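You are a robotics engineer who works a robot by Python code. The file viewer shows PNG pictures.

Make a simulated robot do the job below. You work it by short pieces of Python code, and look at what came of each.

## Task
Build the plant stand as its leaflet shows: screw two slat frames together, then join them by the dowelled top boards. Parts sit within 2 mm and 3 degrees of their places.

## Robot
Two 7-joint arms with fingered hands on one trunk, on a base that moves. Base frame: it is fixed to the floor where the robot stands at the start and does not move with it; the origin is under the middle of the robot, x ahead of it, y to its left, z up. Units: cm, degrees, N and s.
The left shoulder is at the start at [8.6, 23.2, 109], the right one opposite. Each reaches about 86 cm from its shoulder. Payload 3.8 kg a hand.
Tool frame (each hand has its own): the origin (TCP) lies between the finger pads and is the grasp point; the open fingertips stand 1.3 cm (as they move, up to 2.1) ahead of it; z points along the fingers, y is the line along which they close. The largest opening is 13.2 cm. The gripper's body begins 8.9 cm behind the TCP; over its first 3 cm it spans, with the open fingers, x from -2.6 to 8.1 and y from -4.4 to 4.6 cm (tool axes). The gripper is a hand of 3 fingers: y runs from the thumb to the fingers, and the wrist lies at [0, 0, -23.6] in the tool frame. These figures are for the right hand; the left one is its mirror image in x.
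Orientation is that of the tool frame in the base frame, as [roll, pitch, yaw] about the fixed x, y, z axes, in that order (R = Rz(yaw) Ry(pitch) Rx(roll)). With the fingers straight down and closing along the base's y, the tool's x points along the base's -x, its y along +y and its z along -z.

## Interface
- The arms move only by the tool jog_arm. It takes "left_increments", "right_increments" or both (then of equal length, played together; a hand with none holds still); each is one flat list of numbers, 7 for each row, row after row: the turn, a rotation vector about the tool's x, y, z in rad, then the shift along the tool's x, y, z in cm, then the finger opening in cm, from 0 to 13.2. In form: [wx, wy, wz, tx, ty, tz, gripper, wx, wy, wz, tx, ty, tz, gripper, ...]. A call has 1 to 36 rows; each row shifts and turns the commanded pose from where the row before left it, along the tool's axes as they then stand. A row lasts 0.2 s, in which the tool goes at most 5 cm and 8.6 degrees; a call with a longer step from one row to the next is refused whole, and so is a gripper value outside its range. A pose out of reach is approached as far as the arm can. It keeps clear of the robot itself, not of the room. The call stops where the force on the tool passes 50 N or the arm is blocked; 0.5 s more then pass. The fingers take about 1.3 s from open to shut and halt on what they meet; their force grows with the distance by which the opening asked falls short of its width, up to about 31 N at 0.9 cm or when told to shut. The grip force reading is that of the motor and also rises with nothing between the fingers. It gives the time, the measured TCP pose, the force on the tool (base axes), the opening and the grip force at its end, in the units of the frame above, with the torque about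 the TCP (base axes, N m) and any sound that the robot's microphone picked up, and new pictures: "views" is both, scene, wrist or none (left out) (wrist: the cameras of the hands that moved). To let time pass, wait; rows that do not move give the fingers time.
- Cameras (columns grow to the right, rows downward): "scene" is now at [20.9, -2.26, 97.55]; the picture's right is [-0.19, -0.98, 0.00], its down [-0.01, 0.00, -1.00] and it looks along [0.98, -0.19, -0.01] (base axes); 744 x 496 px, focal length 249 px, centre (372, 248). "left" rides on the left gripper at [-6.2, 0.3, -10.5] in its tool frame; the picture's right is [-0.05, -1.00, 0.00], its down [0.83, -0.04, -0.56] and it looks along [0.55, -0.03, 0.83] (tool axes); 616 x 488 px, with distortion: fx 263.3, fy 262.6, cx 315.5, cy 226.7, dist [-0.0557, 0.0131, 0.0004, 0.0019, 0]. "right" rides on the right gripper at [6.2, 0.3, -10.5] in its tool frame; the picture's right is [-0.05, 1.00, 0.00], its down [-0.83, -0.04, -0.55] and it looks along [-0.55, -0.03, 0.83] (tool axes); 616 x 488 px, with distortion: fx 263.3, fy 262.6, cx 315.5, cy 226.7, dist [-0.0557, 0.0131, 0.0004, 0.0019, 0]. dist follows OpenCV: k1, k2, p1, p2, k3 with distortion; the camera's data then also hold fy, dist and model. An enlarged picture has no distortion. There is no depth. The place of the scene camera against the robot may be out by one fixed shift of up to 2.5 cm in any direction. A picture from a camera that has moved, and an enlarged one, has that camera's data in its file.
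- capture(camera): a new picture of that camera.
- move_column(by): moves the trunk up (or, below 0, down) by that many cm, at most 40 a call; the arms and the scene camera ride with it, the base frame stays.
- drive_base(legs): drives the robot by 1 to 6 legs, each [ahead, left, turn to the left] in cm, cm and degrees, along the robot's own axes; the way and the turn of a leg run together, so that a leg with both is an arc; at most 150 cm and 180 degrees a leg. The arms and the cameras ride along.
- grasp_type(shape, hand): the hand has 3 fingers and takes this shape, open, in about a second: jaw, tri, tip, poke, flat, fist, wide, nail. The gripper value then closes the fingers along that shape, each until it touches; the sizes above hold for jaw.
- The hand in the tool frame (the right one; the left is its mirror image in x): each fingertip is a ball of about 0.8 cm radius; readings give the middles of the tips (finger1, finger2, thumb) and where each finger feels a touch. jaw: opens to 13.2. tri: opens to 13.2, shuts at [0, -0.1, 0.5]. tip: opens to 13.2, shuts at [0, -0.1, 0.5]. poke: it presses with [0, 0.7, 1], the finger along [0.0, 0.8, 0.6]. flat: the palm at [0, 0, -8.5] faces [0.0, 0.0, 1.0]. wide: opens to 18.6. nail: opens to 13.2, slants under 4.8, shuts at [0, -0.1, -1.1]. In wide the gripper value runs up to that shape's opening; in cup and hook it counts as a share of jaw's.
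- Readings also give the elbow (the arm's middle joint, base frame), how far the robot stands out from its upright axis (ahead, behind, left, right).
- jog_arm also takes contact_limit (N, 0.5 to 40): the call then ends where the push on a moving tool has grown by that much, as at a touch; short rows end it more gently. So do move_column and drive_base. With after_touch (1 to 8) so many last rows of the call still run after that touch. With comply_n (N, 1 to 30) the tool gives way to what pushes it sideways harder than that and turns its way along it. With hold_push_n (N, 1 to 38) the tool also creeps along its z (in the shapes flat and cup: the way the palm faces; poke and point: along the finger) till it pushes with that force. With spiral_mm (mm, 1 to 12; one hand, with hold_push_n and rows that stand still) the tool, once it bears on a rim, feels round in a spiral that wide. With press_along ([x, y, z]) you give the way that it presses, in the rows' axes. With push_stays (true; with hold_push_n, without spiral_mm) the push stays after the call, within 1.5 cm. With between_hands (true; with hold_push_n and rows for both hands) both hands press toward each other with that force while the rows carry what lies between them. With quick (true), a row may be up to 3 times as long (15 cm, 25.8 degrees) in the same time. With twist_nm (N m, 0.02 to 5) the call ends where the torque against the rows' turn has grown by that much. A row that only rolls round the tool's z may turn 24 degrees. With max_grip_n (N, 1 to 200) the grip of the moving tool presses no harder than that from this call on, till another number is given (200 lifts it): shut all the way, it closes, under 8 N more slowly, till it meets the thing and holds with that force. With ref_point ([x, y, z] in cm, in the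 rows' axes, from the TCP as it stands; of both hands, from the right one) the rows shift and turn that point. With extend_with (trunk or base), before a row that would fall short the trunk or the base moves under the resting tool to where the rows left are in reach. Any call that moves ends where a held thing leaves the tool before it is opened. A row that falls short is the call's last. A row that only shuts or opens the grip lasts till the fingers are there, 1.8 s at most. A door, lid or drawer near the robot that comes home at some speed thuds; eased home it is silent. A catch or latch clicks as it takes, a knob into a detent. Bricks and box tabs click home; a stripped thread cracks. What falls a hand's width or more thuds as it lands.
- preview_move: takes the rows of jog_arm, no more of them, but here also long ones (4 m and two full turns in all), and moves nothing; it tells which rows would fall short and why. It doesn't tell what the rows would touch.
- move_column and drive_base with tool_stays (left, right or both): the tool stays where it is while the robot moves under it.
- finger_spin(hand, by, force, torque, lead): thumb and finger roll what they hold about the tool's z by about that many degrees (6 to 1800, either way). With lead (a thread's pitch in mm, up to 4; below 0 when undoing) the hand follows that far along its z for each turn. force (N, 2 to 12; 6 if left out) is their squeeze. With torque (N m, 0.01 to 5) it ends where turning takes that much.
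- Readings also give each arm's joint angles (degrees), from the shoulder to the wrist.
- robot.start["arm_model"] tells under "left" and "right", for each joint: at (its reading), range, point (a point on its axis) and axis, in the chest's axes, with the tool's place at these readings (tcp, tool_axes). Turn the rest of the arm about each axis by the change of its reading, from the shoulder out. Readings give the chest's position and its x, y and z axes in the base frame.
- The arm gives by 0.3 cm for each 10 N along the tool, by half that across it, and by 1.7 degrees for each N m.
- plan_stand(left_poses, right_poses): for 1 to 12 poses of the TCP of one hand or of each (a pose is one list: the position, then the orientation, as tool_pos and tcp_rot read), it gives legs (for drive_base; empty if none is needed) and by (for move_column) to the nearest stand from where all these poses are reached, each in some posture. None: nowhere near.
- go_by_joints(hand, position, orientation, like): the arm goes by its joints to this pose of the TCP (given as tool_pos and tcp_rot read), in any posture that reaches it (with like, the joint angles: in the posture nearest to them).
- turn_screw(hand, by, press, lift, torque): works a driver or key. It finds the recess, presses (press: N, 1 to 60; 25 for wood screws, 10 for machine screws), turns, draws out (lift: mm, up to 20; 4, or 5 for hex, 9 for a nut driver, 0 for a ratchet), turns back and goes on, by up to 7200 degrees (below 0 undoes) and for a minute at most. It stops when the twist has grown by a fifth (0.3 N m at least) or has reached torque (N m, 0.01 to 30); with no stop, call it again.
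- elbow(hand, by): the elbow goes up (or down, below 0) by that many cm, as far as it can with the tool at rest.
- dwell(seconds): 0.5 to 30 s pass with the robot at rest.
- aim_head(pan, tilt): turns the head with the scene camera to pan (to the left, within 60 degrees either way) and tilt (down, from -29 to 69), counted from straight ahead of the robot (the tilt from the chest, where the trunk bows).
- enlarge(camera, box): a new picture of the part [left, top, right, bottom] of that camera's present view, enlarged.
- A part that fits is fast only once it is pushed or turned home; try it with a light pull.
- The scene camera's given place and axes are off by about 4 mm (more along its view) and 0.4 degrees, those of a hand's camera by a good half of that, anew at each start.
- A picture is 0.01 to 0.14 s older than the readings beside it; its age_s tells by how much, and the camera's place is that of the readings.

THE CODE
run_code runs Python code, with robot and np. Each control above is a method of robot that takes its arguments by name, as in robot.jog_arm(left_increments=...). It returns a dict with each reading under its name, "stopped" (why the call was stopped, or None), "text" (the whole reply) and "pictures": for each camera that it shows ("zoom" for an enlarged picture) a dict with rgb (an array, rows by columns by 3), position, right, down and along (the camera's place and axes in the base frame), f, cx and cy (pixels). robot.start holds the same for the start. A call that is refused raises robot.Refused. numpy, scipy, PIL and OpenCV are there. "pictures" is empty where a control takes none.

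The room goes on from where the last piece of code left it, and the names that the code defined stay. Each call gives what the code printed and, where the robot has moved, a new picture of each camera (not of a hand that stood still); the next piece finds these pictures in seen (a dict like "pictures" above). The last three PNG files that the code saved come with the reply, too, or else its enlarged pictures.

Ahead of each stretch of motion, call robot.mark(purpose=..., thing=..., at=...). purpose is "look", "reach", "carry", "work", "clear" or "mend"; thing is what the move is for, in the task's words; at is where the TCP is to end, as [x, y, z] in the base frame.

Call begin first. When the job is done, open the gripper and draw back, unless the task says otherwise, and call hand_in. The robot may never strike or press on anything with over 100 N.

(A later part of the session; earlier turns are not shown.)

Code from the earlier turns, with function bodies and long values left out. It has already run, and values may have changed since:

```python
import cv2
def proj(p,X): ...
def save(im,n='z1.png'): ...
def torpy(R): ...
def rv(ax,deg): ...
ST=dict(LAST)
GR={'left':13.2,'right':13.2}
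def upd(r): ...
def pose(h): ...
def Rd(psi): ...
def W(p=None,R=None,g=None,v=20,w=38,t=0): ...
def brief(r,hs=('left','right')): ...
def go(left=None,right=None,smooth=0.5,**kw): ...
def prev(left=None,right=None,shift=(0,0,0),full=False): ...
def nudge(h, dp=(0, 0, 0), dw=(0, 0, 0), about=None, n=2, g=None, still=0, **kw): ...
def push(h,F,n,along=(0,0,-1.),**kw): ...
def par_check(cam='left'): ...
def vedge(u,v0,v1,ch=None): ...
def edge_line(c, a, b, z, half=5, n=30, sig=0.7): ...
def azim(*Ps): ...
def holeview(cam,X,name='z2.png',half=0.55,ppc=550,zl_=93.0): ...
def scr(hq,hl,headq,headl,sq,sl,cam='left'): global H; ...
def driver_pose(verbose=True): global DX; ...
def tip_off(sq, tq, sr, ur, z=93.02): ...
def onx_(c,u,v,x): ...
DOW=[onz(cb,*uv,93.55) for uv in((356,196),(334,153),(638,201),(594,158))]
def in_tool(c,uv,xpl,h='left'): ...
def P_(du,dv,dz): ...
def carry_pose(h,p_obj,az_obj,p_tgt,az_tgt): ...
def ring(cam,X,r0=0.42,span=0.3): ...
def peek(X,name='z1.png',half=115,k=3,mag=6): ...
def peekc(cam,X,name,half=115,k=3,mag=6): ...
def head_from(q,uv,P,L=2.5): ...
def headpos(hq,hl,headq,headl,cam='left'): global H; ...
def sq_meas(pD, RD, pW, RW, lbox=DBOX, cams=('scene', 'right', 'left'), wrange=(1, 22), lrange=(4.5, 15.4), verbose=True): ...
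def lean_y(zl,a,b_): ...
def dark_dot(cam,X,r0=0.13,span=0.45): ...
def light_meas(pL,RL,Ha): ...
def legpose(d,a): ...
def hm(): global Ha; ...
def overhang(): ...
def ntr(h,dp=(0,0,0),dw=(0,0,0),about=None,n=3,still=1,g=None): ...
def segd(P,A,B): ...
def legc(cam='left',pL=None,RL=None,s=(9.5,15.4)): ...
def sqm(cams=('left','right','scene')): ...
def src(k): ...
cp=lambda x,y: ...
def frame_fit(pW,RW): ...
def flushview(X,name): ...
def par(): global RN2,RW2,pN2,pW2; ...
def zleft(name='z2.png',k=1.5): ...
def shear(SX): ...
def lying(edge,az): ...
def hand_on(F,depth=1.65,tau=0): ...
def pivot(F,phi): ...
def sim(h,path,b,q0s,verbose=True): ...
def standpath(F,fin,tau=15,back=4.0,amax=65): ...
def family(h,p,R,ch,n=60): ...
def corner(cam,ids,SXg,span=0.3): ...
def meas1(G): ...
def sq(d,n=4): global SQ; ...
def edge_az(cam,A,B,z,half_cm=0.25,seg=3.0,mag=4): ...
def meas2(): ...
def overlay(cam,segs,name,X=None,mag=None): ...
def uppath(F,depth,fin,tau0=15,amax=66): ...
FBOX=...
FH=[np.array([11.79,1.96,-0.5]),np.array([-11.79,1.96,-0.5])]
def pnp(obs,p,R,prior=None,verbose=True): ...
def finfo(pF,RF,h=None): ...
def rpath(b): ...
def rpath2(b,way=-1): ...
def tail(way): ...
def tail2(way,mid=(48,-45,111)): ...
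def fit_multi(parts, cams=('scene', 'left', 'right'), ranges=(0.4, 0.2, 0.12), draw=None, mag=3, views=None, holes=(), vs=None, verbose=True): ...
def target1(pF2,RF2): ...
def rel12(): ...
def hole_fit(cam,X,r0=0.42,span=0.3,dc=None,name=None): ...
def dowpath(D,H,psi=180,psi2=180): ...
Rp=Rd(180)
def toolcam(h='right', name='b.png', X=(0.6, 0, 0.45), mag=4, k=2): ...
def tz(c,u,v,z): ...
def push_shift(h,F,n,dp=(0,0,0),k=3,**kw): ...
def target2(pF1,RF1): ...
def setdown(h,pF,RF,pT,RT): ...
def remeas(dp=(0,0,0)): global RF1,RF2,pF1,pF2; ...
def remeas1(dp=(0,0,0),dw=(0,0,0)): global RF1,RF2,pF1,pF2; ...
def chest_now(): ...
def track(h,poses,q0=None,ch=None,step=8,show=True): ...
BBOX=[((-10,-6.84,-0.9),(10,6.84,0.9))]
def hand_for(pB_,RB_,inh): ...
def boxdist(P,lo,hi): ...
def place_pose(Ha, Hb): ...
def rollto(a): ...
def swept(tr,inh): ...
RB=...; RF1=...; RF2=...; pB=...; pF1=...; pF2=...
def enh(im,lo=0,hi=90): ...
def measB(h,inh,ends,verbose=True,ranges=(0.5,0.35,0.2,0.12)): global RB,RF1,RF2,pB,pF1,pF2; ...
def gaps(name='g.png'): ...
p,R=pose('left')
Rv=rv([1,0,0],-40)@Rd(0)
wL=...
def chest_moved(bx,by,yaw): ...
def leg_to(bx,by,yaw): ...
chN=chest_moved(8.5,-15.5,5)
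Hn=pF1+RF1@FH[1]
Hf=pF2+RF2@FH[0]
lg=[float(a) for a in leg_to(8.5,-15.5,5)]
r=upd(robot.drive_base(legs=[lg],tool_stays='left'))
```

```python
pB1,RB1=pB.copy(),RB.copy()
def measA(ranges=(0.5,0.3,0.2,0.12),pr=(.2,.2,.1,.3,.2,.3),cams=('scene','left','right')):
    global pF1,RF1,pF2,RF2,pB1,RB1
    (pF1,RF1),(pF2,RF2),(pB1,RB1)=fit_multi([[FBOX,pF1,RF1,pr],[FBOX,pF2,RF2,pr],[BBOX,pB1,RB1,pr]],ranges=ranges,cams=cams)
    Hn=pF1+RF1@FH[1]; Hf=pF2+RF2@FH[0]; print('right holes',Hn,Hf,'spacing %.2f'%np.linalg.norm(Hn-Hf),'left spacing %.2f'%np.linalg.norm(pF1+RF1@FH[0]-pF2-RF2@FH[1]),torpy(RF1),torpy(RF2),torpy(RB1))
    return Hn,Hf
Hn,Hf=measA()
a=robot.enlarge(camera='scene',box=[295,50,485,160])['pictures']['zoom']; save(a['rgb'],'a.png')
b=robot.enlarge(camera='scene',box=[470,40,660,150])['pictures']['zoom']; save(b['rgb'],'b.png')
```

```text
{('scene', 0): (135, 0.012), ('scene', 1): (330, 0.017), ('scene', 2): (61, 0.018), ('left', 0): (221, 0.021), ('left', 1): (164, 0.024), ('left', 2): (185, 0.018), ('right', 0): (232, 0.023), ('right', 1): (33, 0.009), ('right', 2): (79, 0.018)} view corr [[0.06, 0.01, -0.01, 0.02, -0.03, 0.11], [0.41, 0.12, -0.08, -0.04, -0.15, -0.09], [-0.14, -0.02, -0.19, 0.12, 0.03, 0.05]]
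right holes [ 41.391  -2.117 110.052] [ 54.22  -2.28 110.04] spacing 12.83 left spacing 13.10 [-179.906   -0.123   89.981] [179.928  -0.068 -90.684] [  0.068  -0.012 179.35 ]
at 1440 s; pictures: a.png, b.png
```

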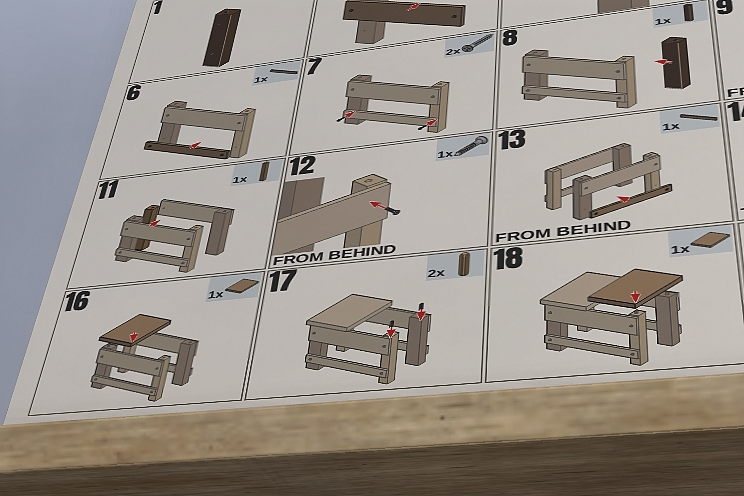

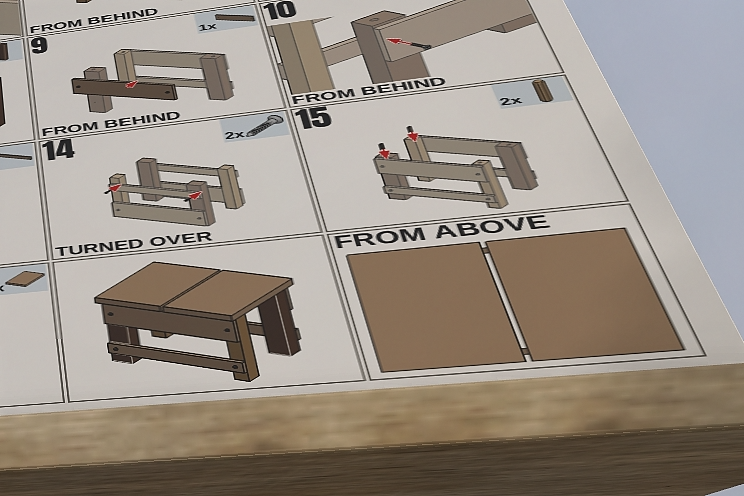

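```python
r=upd(robot.grasp_type(shape='tip',hand='right')); GR['right']=r['right_grip_width']; print(GR)
Dw=DOW[3]+[0.15,-0.15,0]; tp=Dw+Rp@np.array([-0.58,0.06,0]); print(tp)
wR=[W((54,-48,110),Rd(190),4,v=24),W((tp[0]-1,tp[1]+0.5,101),Rp,2.2,v=22),W((tp[0],tp[1],96.2),Rp,2.2,v=10)]
r=prev(right=wR)
if 'every row' in r['text']:
    r=go(right=wR,smooth=0.5,max_grip_n=200)
    c=toolcam('right','b.png',X=(0.6,0,2.0),mag=3,k=1)
    p,R=pose('right'); print('expected',proj(c,R.T@(Dw-p)),(R.T@(Dw-p)))
```

```text
{'left': 4.5, 'right': 12.41}
[ 65.238 -60.218  93.55 ]
every row is in reach
right fingertips at the last pose, as now bent (base frame): [[63.8, -52.9, 96.4], [66.2, -52.9, 96.3], [65.0, -67.7, 96.5]]
t=1444.2 stopped=None
 right pos [65.29, -60.16, 97.28] rot [179.8, 0.6, 180.0] F [0.9, -0.4, -0.2] T [-0.03, 0.02, 0.0] w 2.30 gf 0.2 q [79.7, 72.4, -73.2, 58.9, 97.5, -86.3, -81.5] elb [35.33, -61.81, 121.96]
  right joints allow a turn about the tool's z of: [250.0, -90.0]
  stops so far: 1, the hardest at 62 N
  right err [0.052 0.058 1.08 ] 0.63 deg
expected [[308.761 201.094]] [ 0.671 -0.13   3.723]
at 1444 s; pictures: scene, right, b.png
```

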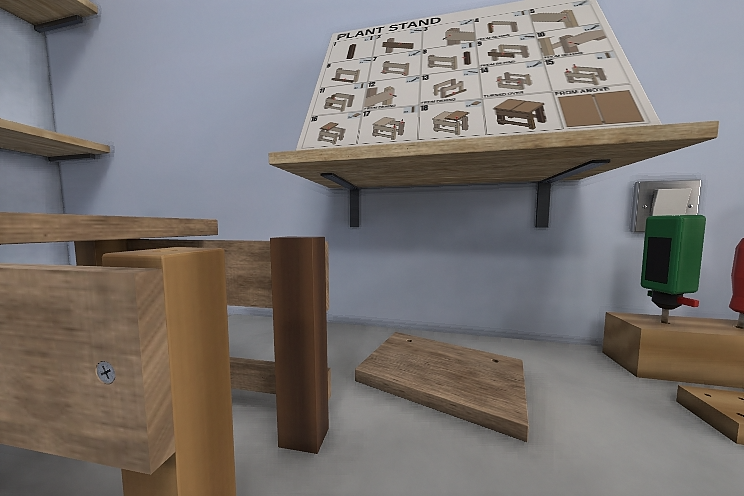

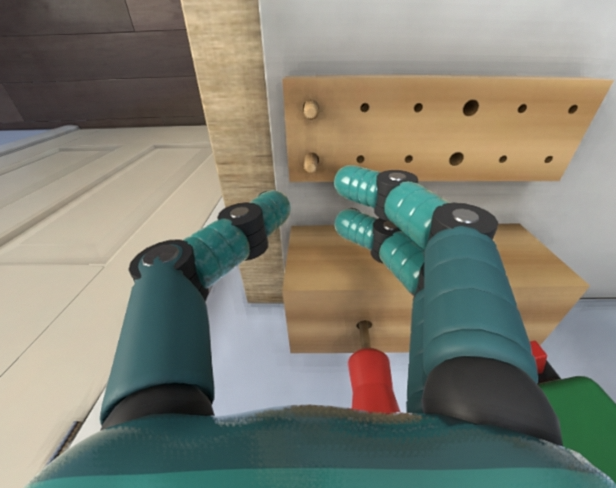

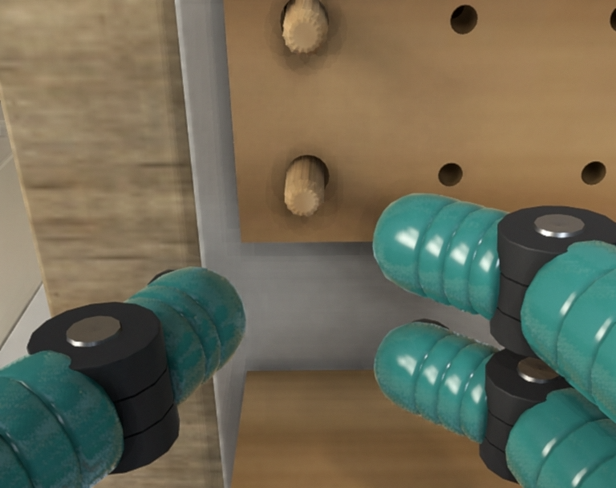

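```python
p,R=pose('right'); L=tz(c,303,201,(R.T@(Dw-p))[2]); Dw2=p+R@L; print(L,Dw2)
L2=tz(c,303,35,(R.T@(Dw-p))[2]); Dnear=p+R@L2; print(Dnear)
tp=Dw2+Rp@np.array([-0.58,0.06,0]); tp[2]=93.6
r=go(right=[W(tp+[0,0,1.6],Rp,1.8,v=6),W(tp,Rp,1.4,v=4)],smooth=0.3)
c=toolcam('right','b.png',X=(0.6,0,0.2),mag=4,k=1)
p,R=pose('right'); print('expected',proj(c,R.T@(Dw2-p)),(R.T@(Dw2-p)),r['right_fingertips'])
```

```text
[ 0.679 -0.245  3.723] [ 64.65  -60.392  93.55 ]
[ 61.624 -60.198  93.519]
t=1445.6 stopped=None
 right pos [65.2, -60.37, 93.6] rot [180.0, 0.2, 179.9] F [-0.4, -0.7, 2.4] T [0.04, 0.03, -0.02] w 1.35 gf 0.0 q [76.0, 70.7, -73.1, 57.7, 96.9, -83.1, -82.0] elb [35.35, -61.57, 120.38]
  right joints allow a turn about the tool's z of: [250.0, -90.0]
  stops so far: 1, the hardest at 62 N
  right_touch: [[1.22, 1.32, 1.55], [-0.8, 1.25, 1.53], -]
  right err [-0.03  -0.038 -0.   ] 0.22 deg
expected [[324.249 251.752]] [ 0.55  -0.023  0.049] [[1.24, 1.52, 0.51], [-1.24, 1.52, 0.47], [-0.01, -1.58, 0.42]]
at 1446 s; pictures: scene, right, b.png
```

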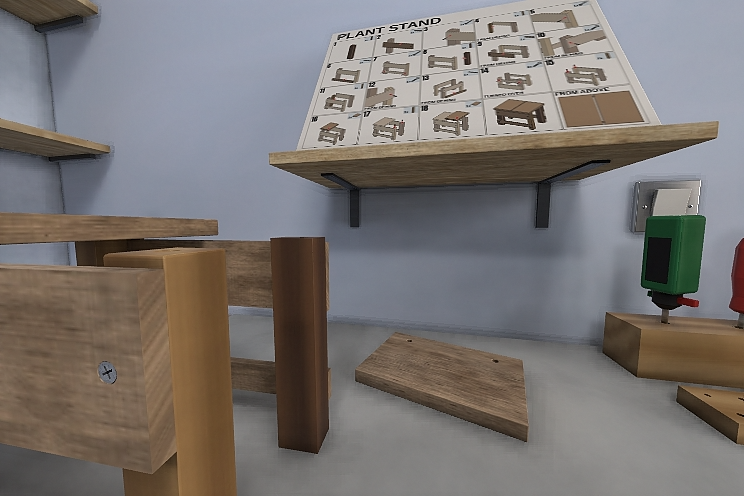

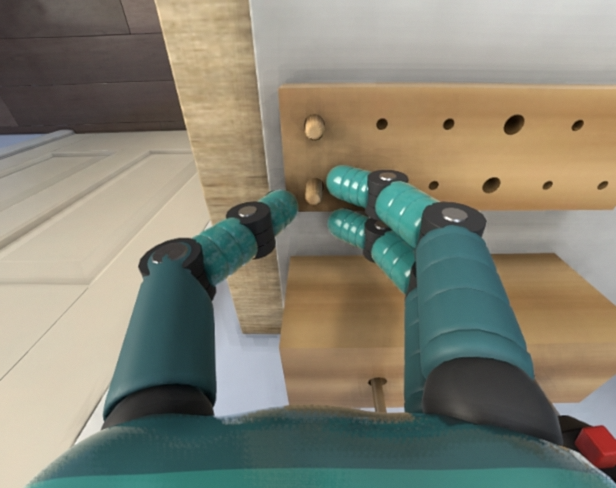

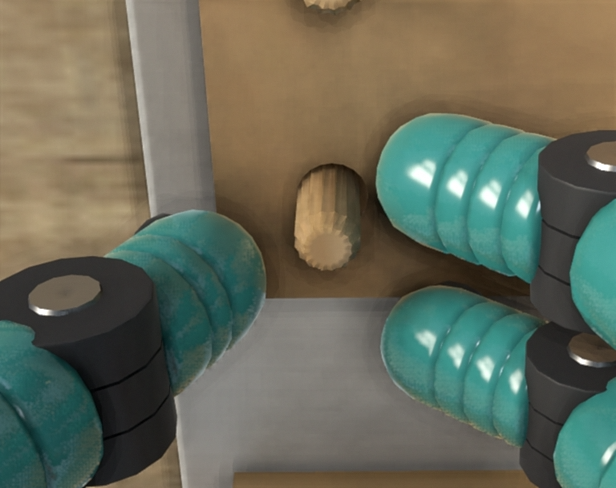

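```python
r=nudge('right',(0,-0.03,0.16),n=1,g=0.35,still=1,max_grip_n=2); print(r['right_fingertips'])
c=toolcam('right','b.png',X=(0.6,0,0.2),mag=4,k=1)
```

```text
t=1446.3 stopped=None
 right pos [65.2, -60.37, 93.57] rot [180.0, 0.1, 179.9] F [0.4, 0.2, 0.8] T [0.01, 0.03, -0.04] w 0.77 gf 2.2 q [76.1, 70.8, -73.1, 57.9, 96.9, -83.2, -81.9] elb [35.35, -61.57, 120.38]
  right joints allow a turn about the tool's z of: [250.0, -90.0]
  stops so far: 1, the hardest at 62 N
  right err [ 0.    0.03 -0.19] 0.10 deg
[[1.27, 1.04, 0.49], [-1.16, 1.01, 0.51], [-0.02, -1.19, 0.34]]
at 1446 s; pictures: scene, right, b.png
```

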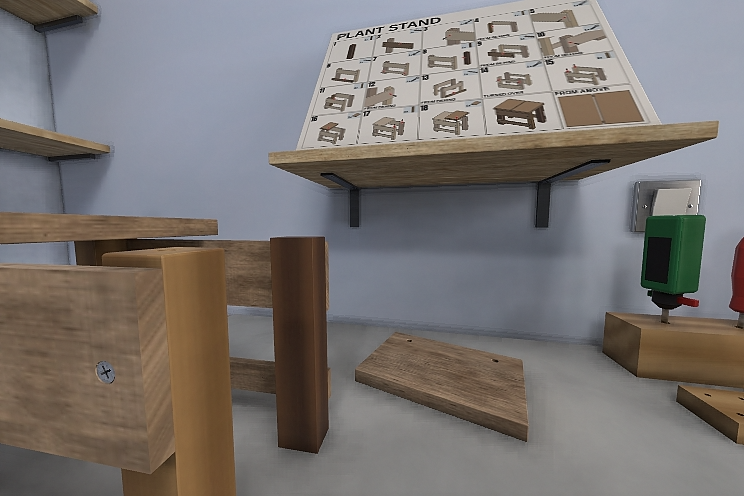

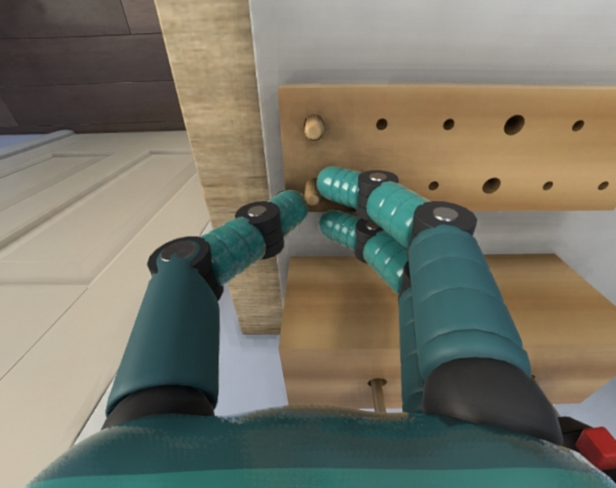

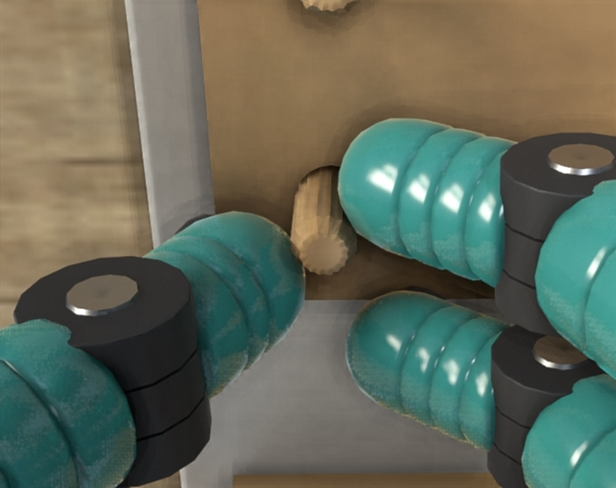

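```python
p,R=pose('right')
robot.mark(purpose='carry',thing='third dowel',at=[54.2,-2.8,113.5])
r=go(right=[W(None,None,0.35,t=0.4),W(p+[0,0,2.6],R,0.35,v=3.5)],smooth=0.3); print(r['right_fingertips'])
c=toolcam('right','b.png',X=(0.6,0,1.0),mag=4,k=1)
```

```text
t=1448.3 stopped=None
 right pos [65.15, -60.39, 96.1] rot [180.0, 0.1, 179.9] F [0.3, -0.6, 0.2] T [0.02, -0.01, -0.01] w 0.49 gf 1.7 q [78.2, 71.7, -72.2, 57.9, 96.7, -86.1, -82.0] elb [35.02, -61.53, 121.42]
  right joints allow a turn about the tool's z of: [250.0, -90.0]
  stops so far: 1, the hardest at 62 N
  right_touch: [[0.65, 0.38, 0.46], -, [0.3, -0.27, 0.39]]
  right err [-0.05 -0.02 -0.07] 0.00 deg
[[1.22, 1.11, 0.49], [-1.17, 0.89, 0.56], [-0.08, -1.09, 0.38]]
at 1448 s; pictures: scene, right, b.png
```

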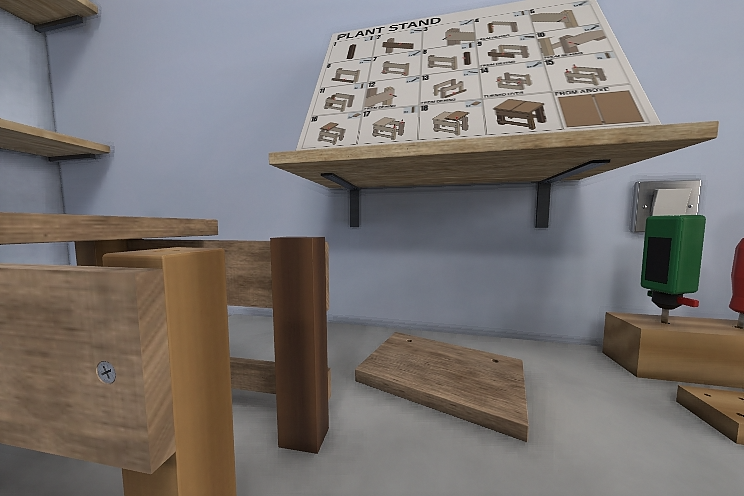

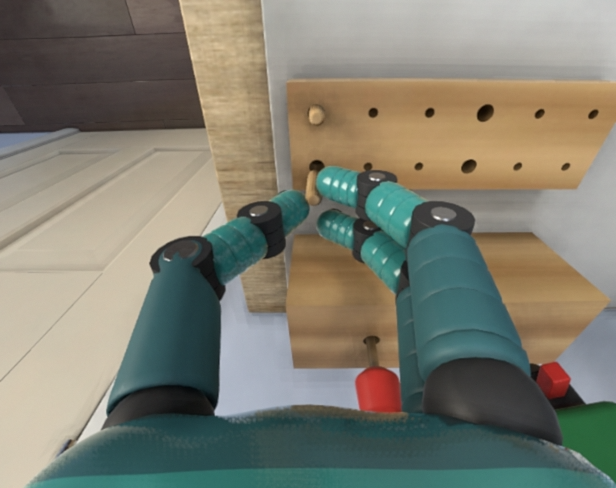

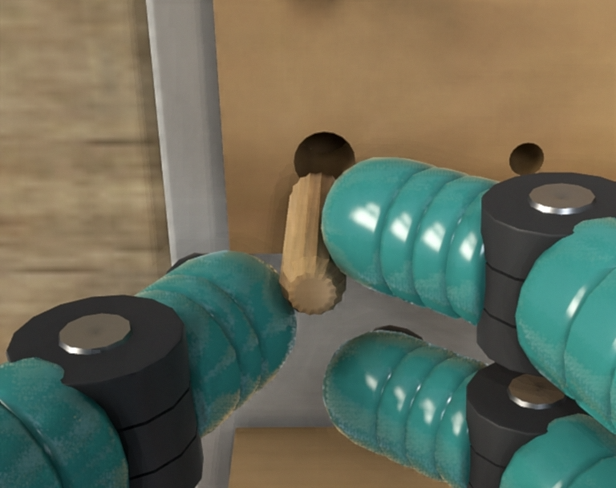

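```python
p,R=pose('right'); R9=Rd(90); TIP=np.array([0.56,-0.05,3.1]); tp=Hf+[0,0,0.9]-R9@TIP; print(tp)
wR=[W(p+[-1,0.5,4],Rp,0.35,v=14),W((54,-50,109),Rd(165),0.35,v=22),W((51.5,-22,116),Rd(115),0.35,v=22),W(tp+[-0.3,-2,1.8],Rd(92),0.35,v=18),W(tp,R9,0.35,v=6)]
r=prev(right=wR)
if 'every row' in r['text']:
    r=go(right=wR,smooth=0.5)
    c=toolcam('right','b.png',X=(0.6,0,2.5),mag=4,k=1)
    zs=peek(Hf+[0,0,1.2],'s.png',half=200,k=2)
```

```text
[ 54.27  -2.84 114.04]
every row is in reach
right fingertips at the last pose, as now bent (base frame): [[55.2, -1.6, 113.3], [55.1, -4.0, 113.3], [53.1, -2.8, 113.5]]
t=1453.6 stopped=None
 right pos [54.25, -2.81, 113.86] rot [-179.8, 0.1, 90.1] F [0.4, -0.4, -0.2] T [-0.01, 0.01, -0.01] w 0.49 gf 2.2 q [118.6, 18.0, -77.6, 55.3, 110.8, -97.7, 68.4] elb [40.98, -28.72, 132.4]
  right joints allow a turn about the tool's z of: [110.0, -240.0]
  stops so far: 1, the hardest at 62 N
  right_touch: [[0.71, 0.41, 0.51], -, [0.26, -0.27, 0.42]]
  right err [-0.02  0.03 -0.18] 0.24 deg
at 1454 s; pictures: scene, right, b.png, s.png
```

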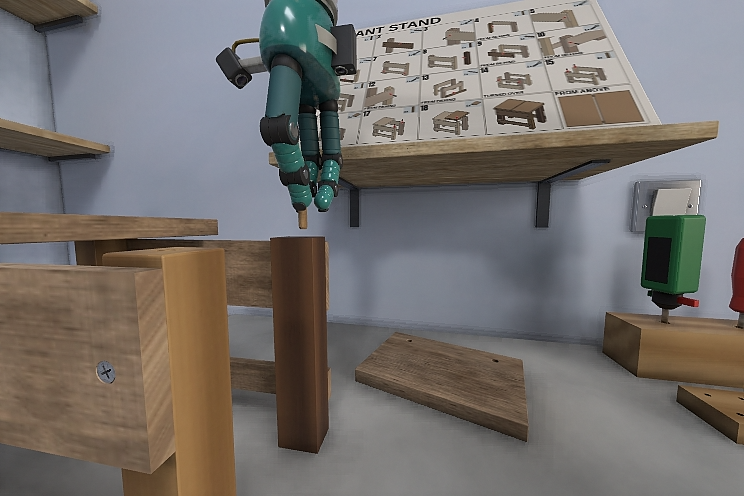

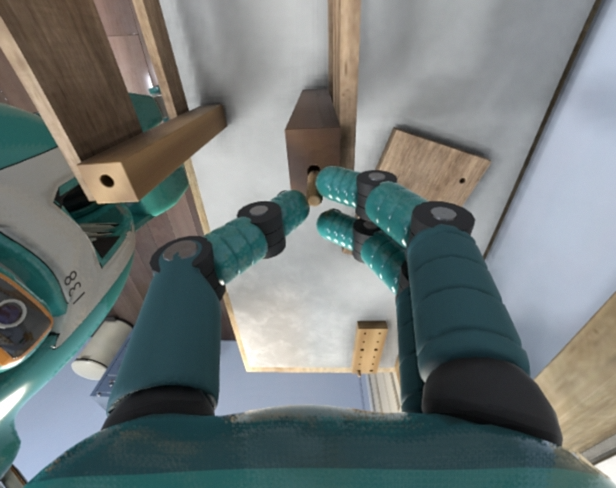

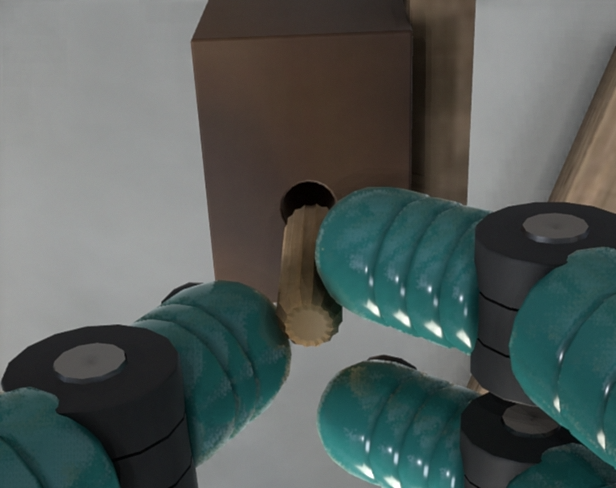

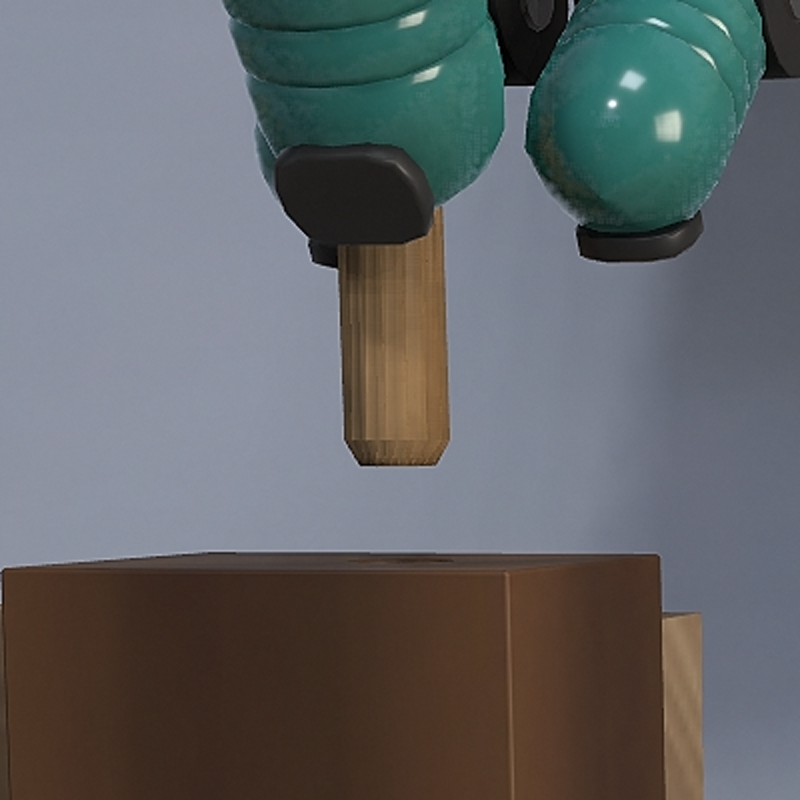

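```python
r=nudge('right',(0,0,-1.45),n=7,g=0.35,still=1)
c=toolcam('right','b.png',X=(0.6,0,2.0),mag=4,k=1)
zs=peek(Hf+[0,0,1.2],'s.png',half=200,k=2)
```

```text
t=1455.3 stopped=None
 right pos [54.23, -2.79, 112.48] rot [-179.9, 0.1, 90.2] F [-0.6, 0.3, 0.1] T [0.04, -0.04, -0.02] w 0.49 gf 1.7 q [117.3, 18.3, -77.8, 57.2, 110.0, -96.4, 69.3] elb [41.17, -29.34, 131.73]
  right joints allow a turn about the tool's z of: [110.0, -240.0]
  stops so far: 1, the hardest at 62 N
  right_touch: [[0.66, 0.41, 0.5], -, [0.33, -0.34, 0.51]]
  right err [-0.02  0.02  0.07] 0.14 deg
at 1455 s; pictures: scene, right, b.png, s.png
```

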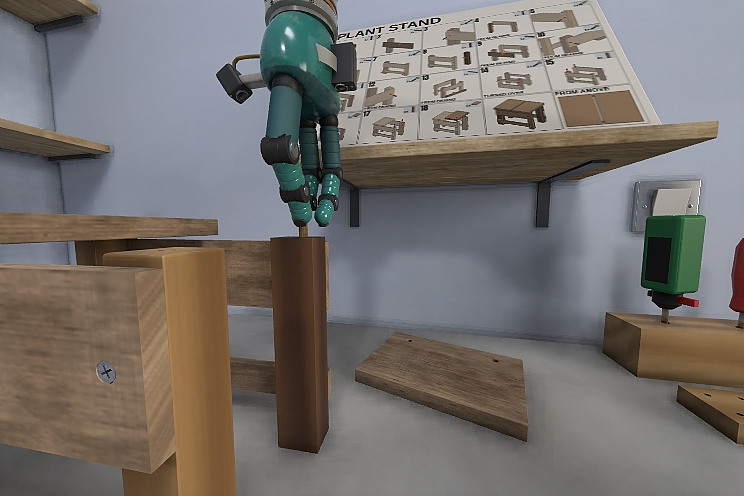

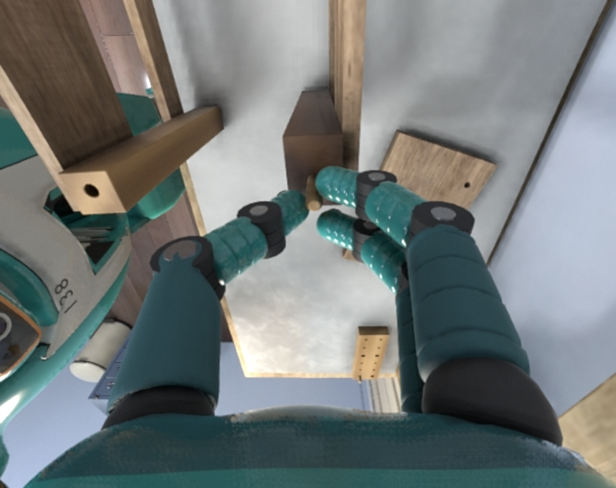

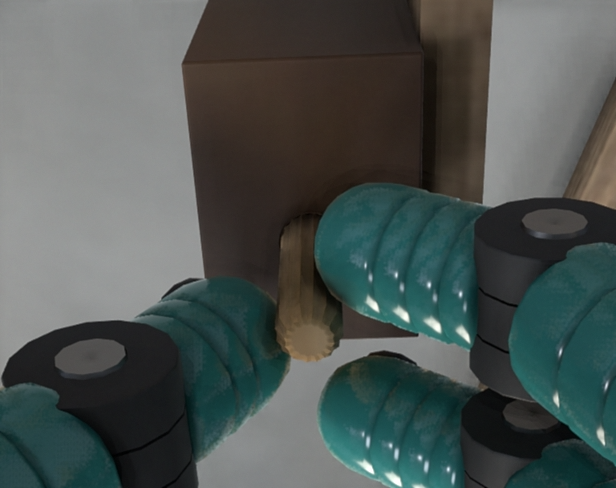

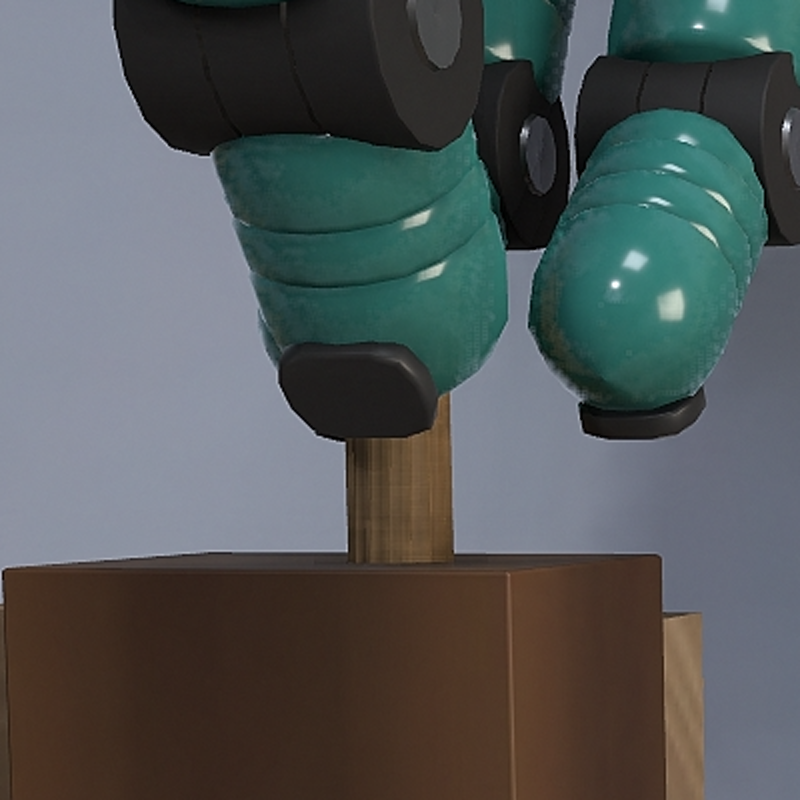

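```python
p,R=pose('right'); Hc=p+R@np.array([0.56,-0.06,0]); Hc[2]=Hf[2]; print(Hc,Hf)
robot.mark(purpose='work',thing='third dowel',at=[round(Hc[0],1),round(Hc[1],1),101.7])
wR=[W(None,None,5,t=0.5),W((Hc[0],Hc[1]-0.2,111.5),R9,9,t=0.5),W((Hc[0],Hc[1],105.3),R9,9,v=10)]
r=go(right=wR,smooth=0.3,max_grip_n=200)
c=toolcam('right','b.png',X=(0,0,-6),mag=2.2,k=1)
p,R=pose('right'); print(R.T@(Hc+[0,0,2.68]-p),proj(c,R.T@(Hc+[0,0,2.68]-p)),proj(c,R.T@(Hc-p)))
zs=peek(Hf+[0,0,1.6],'s.png',half=240,k=1)
```

```text
[ 54.168  -2.23  110.04 ] [ 54.22  -2.28 110.04]
t=1459.0 stopped=None
 right pos [54.13, -2.31, 105.16] rot [-179.9, 0.1, 90.1] F [-0.8, -0.5, -0.1] T [0.02, -0.02, -0.01] w 8.71 gf 0.0 q [111.9, 17.9, -81.6, 63.1, 107.3, -88.9, 72.5] elb [42.49, -30.09, 128.5]
  right joints allow a turn about the tool's z of: [100.0, -240.0]
  stops so far: 1, the hardest at 62 N
  right err [-0.038 -0.08  -0.14 ] 0.17 deg
[ 0.067  0.025 -7.56 ] [[314.208 354.508]] [[317.034 173.485]]
at 1459 s; pictures: scene, right, b.png, s.png
```

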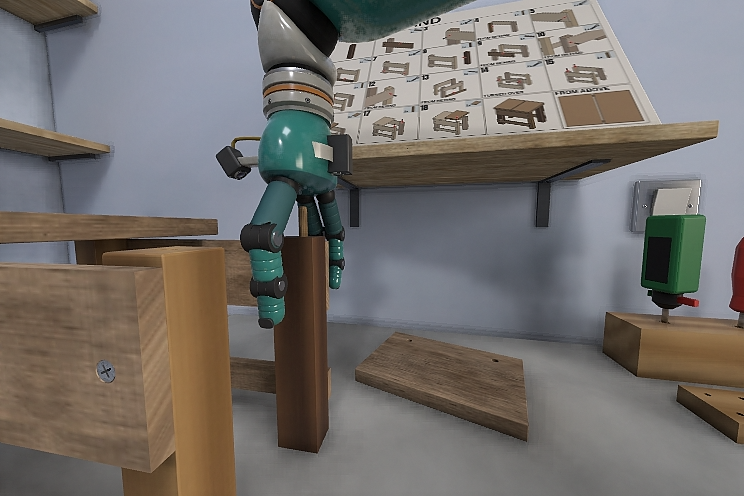

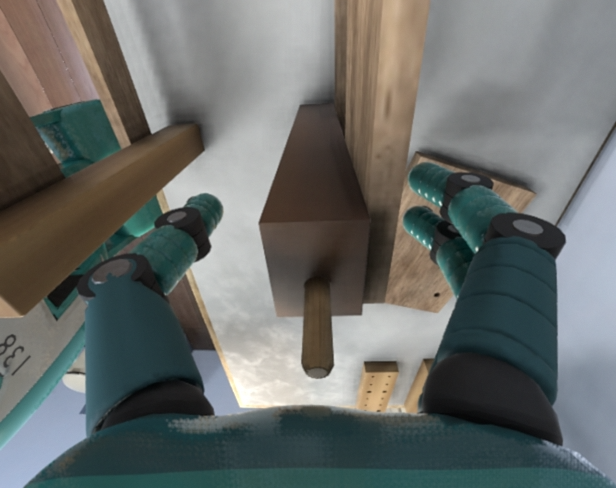

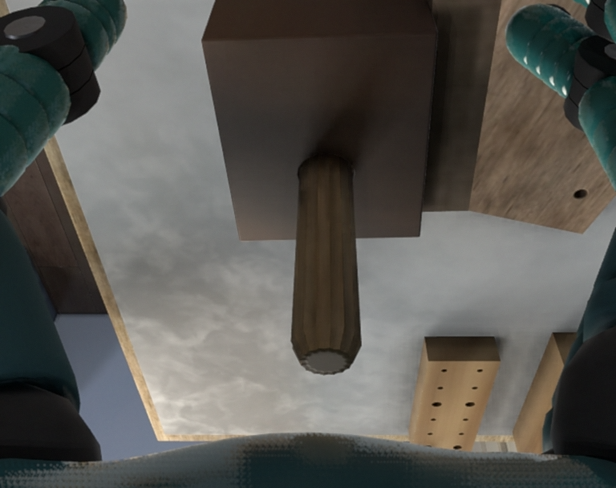

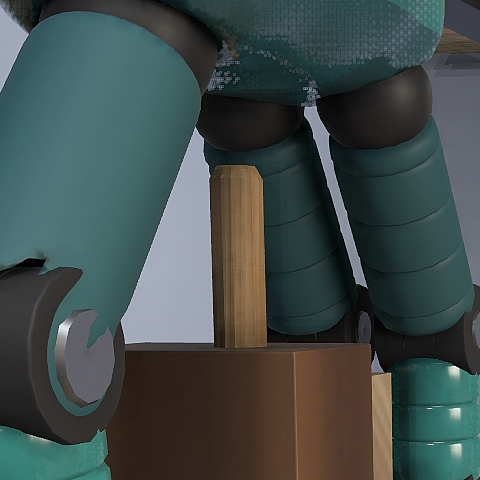

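```python
r=nudge('right',(0.2,0.05,-1.2),n=3,still=1)
c=toolcam('right','b.png',X=(0,0,-7.5),mag=2.2,k=1); print(proj(c,np.array([0,0,-8.75])))
```

```text
t=1460.0 stopped=None
 right pos [54.34, -2.16, 103.94] rot [-179.8, 0.1, 90.1] F [-0.2, -0.6, 0.0] T [0.01, 0.03, 0.0] w 8.71 gf 0.0 q [110.8, 17.1, -82.0, 62.5, 106.5, -88.1, 72.2] elb [42.53, -29.68, 127.95]
  right joints allow a turn about the tool's z of: [100.0, -240.0]
  stops so far: 1, the hardest at 62 N
  right err [ 0.01  0.1  -0.02] 0.10 deg
[[304.57  355.255]]
at 1460 s; pictures: scene, right, b.png
```

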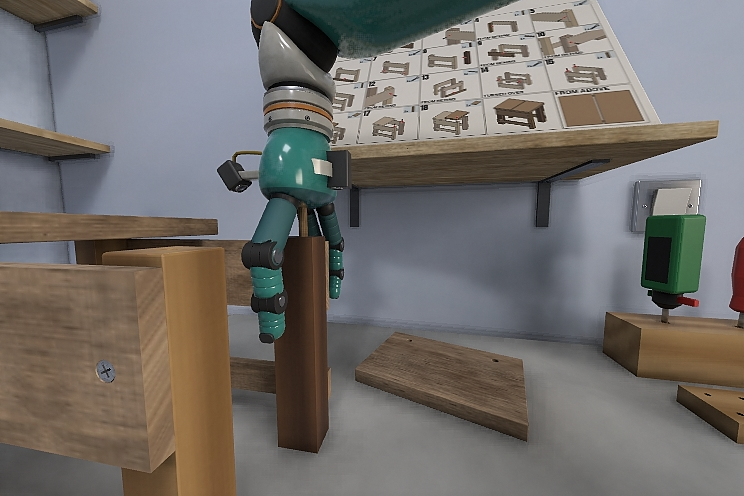

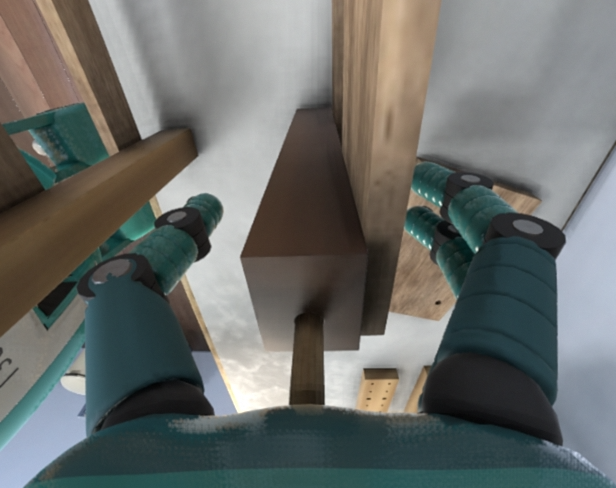

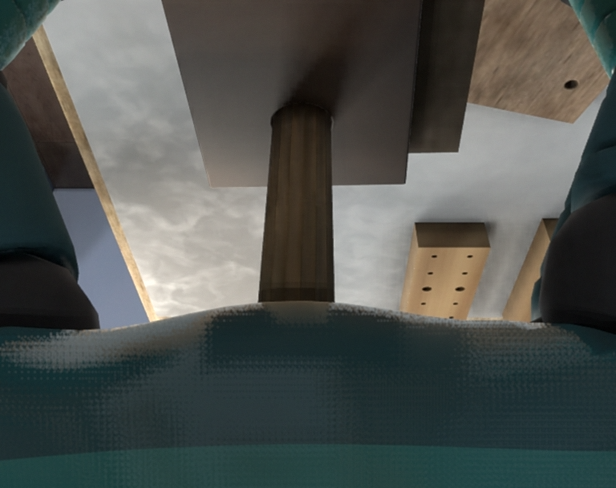

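```python
def stage(F,n):
    r=push('right',F,n); brief(r,('right',)); c=toolcam('right','b.png',X=(0,0,-7.5),mag=2.2,k=1); return r
r=stage(16,6)
F=np.array(r['right_force']); T=np.array(r['right_wrist_torque'])
if np.hypot(F[0],F[1])<2.5 and np.hypot(T[0],T[1])<0.12 and 'right_touch' not in r['text']:
    r=stage(30,6)
```

```text
t=1461.5 stopped=None
 right pos [54.38, -2.1, 102.97] rot [179.9, -0.2, 89.9] F [-0.2, -0.9, 15.0] T [0.03, 0.02, -0.01] w 8.71 gf 0.1 q [109.7, 16.9, -82.2, 62.8, 105.6, -87.0, 72.5] elb [42.64, -29.62, 127.25]
  right joints allow a turn about the tool's z of: [100.0, -240.0]
  stops so far: 1, the hardest at 62 N
t=1463.0 stopped=None
 right pos [54.31, -2.2, 102.37] rot [179.7, -0.4, 89.9] F [1.1, 0.4, 28.3] T [-0.06, 0.09, -0.02] w 8.71 gf 0.1 q [109.1, 16.9, -82.2, 63.3, 104.9, -86.4, 72.8] elb [42.64, -30.08, 127.06]
  right joints allow a turn about the tool's z of: [100.0, -240.0]
  stops so far: 1, the hardest at 62 N
at 1463 s; pictures: scene, right, b.png
```

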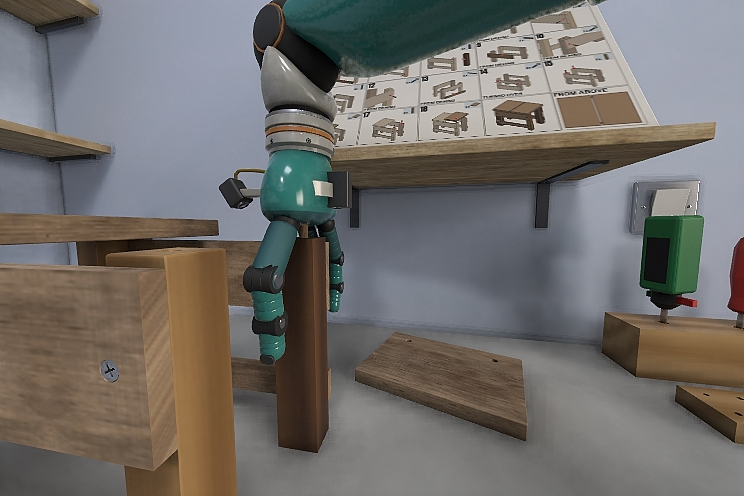

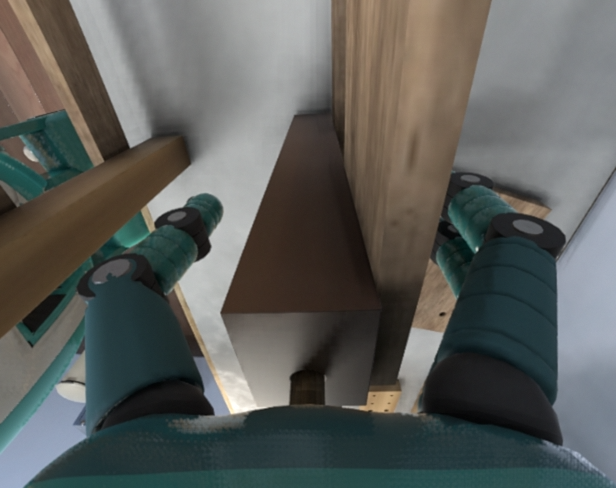

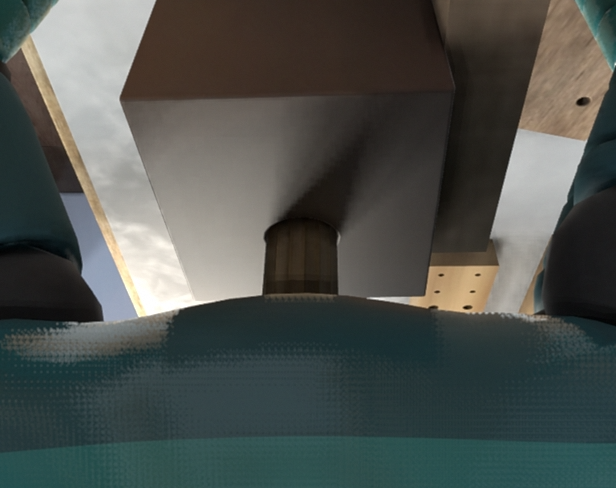

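```python
def deeper(d,n=4):
    p,R=pose('right'); v=R.T@np.array([0,0,-d/n]); r=upd(robot.jog_arm(right_increments=[0,0,0,*v,GR['right']]*n+[0,0,0,0,0,0,GR['right']]*2)); brief(r,('right',)); print(r['right_mean force']); c=toolcam('right','b.png',X=(0,0,-7.5),mag=2.2,k=1); return r
r=deeper(0.8)
```

```text
t=1464.2 stopped=None
 right pos [54.41, -2.12, 101.91] rot [179.5, -0.8, 89.7] F [0.9, -1.3, 36.3] T [0.0, 0.14, -0.01] w 8.71 gf 0.1 q [108.6, 16.9, -82.2, 63.5, 104.4, -85.8, 73.0] elb [42.86, -29.76, 126.52]
  right joints allow a turn about the tool's z of: [100.0, -240.0]
  stops so far: 1, the hardest at 62 N
[0.94, -1.85, 36.18]
at 1464 s; pictures: scene, right, b.png
```

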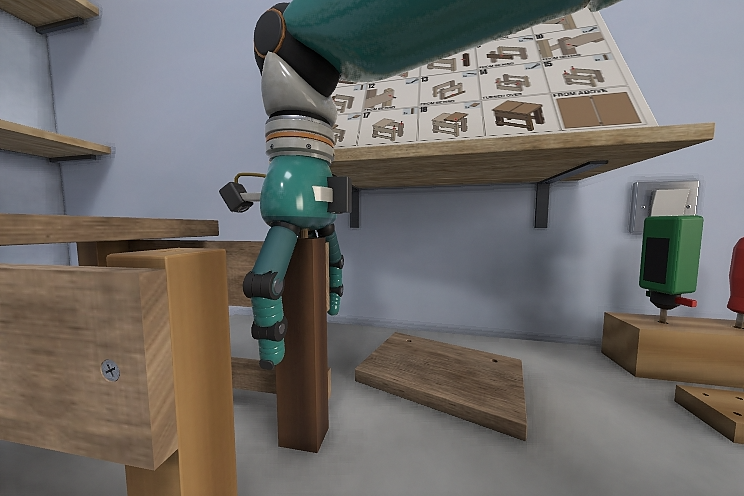

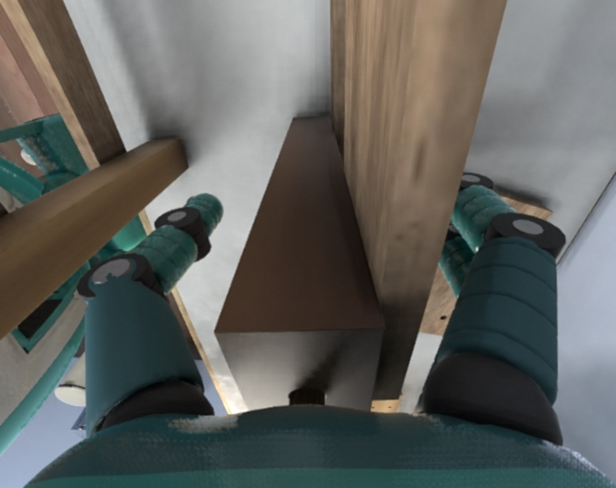

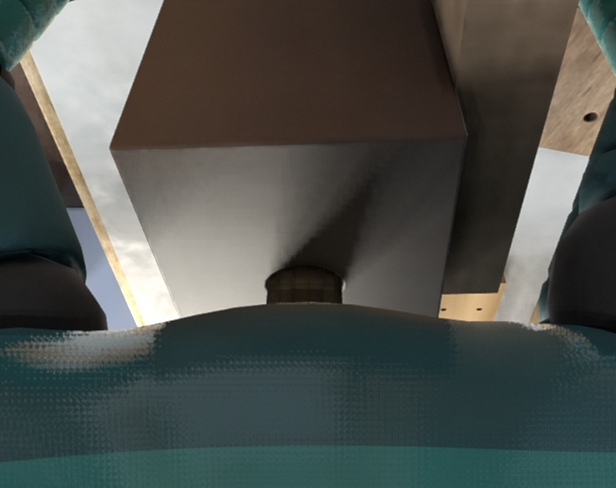

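```python
r=deeper(0.42,3)
zs=peek(Hf+[0,0,0.6],'s.png',half=150,k=2)
```

```text
t=1465.3 stopped=None
 right pos [54.45, -2.0, 101.88] rot [179.4, -0.8, 89.7] F [0.2, -2.8, 40.0] T [0.04, 0.09, 0.0] w 8.71 gf 0.0 q [108.4, 16.8, -82.3, 63.5, 104.2, -85.6, 73.0] elb [42.98, -29.92, 126.24]
  right joints allow a turn about the tool's z of: [100.0, -240.0]
  stops so far: 1, the hardest at 62 N
[0.4, -1.76, 40.16]
at 1465 s; pictures: scene, b.png, s.png
```

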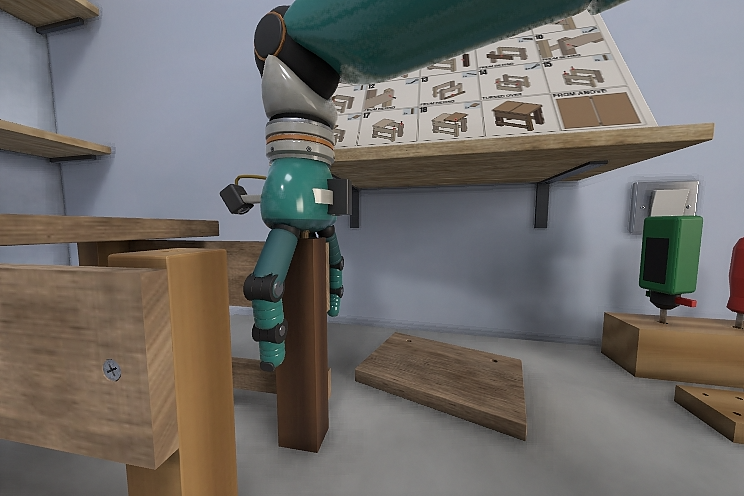

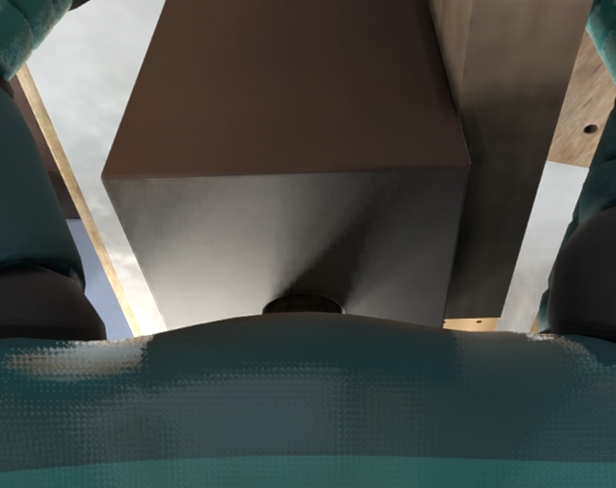

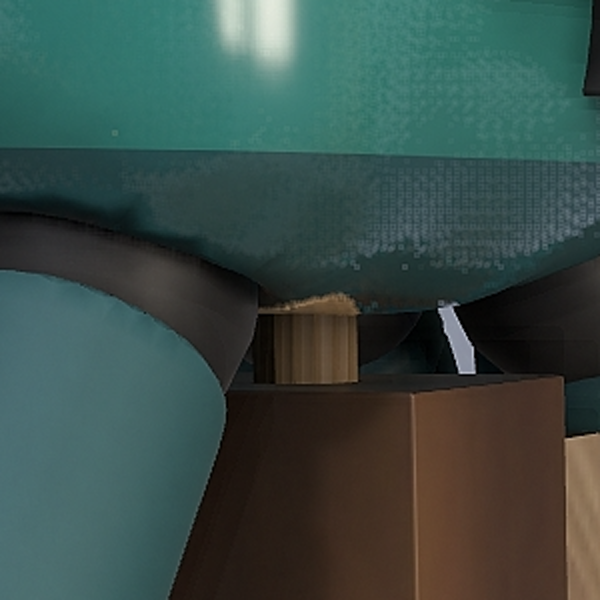

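```python
def legedge():
    cw=robot.capture(camera='right')['pictures']['right']; g=cw['rgb'].astype(float)[300:400,250:290]
    d=np.abs(np.diff(cv2.GaussianBlur(g,(0,0),0.8)[...,0].mean(1))); i=d.argmax(); return 300+i+0.5+ (d[i+1]-d[i-1])/(2*(2*d[i]-d[i+1]-d[i-1]))
e0=legedge(); r=deeper(0.3,3); print(e0,legedge())
```

```text
t=1466.4 stopped=None
 right pos [54.55, -2.05, 101.75] rot [179.3, -0.8, 89.8] F [-0.9, -1.8, 41.9] T [0.04, -0.04, 0.0] w 8.71 gf 0.1 q [108.4, 16.8, -82.3, 63.5, 104.0, -85.5, 73.0] elb [42.98, -29.92, 126.24]
  right joints allow a turn about the tool's z of: [100.0, -240.0]
  stops so far: 1, the hardest at 62 N
[-0.86, -2.19, 41.75]
340.93793811016167 345.5276953106654
at 1466 s; pictures: scene, b.png
```

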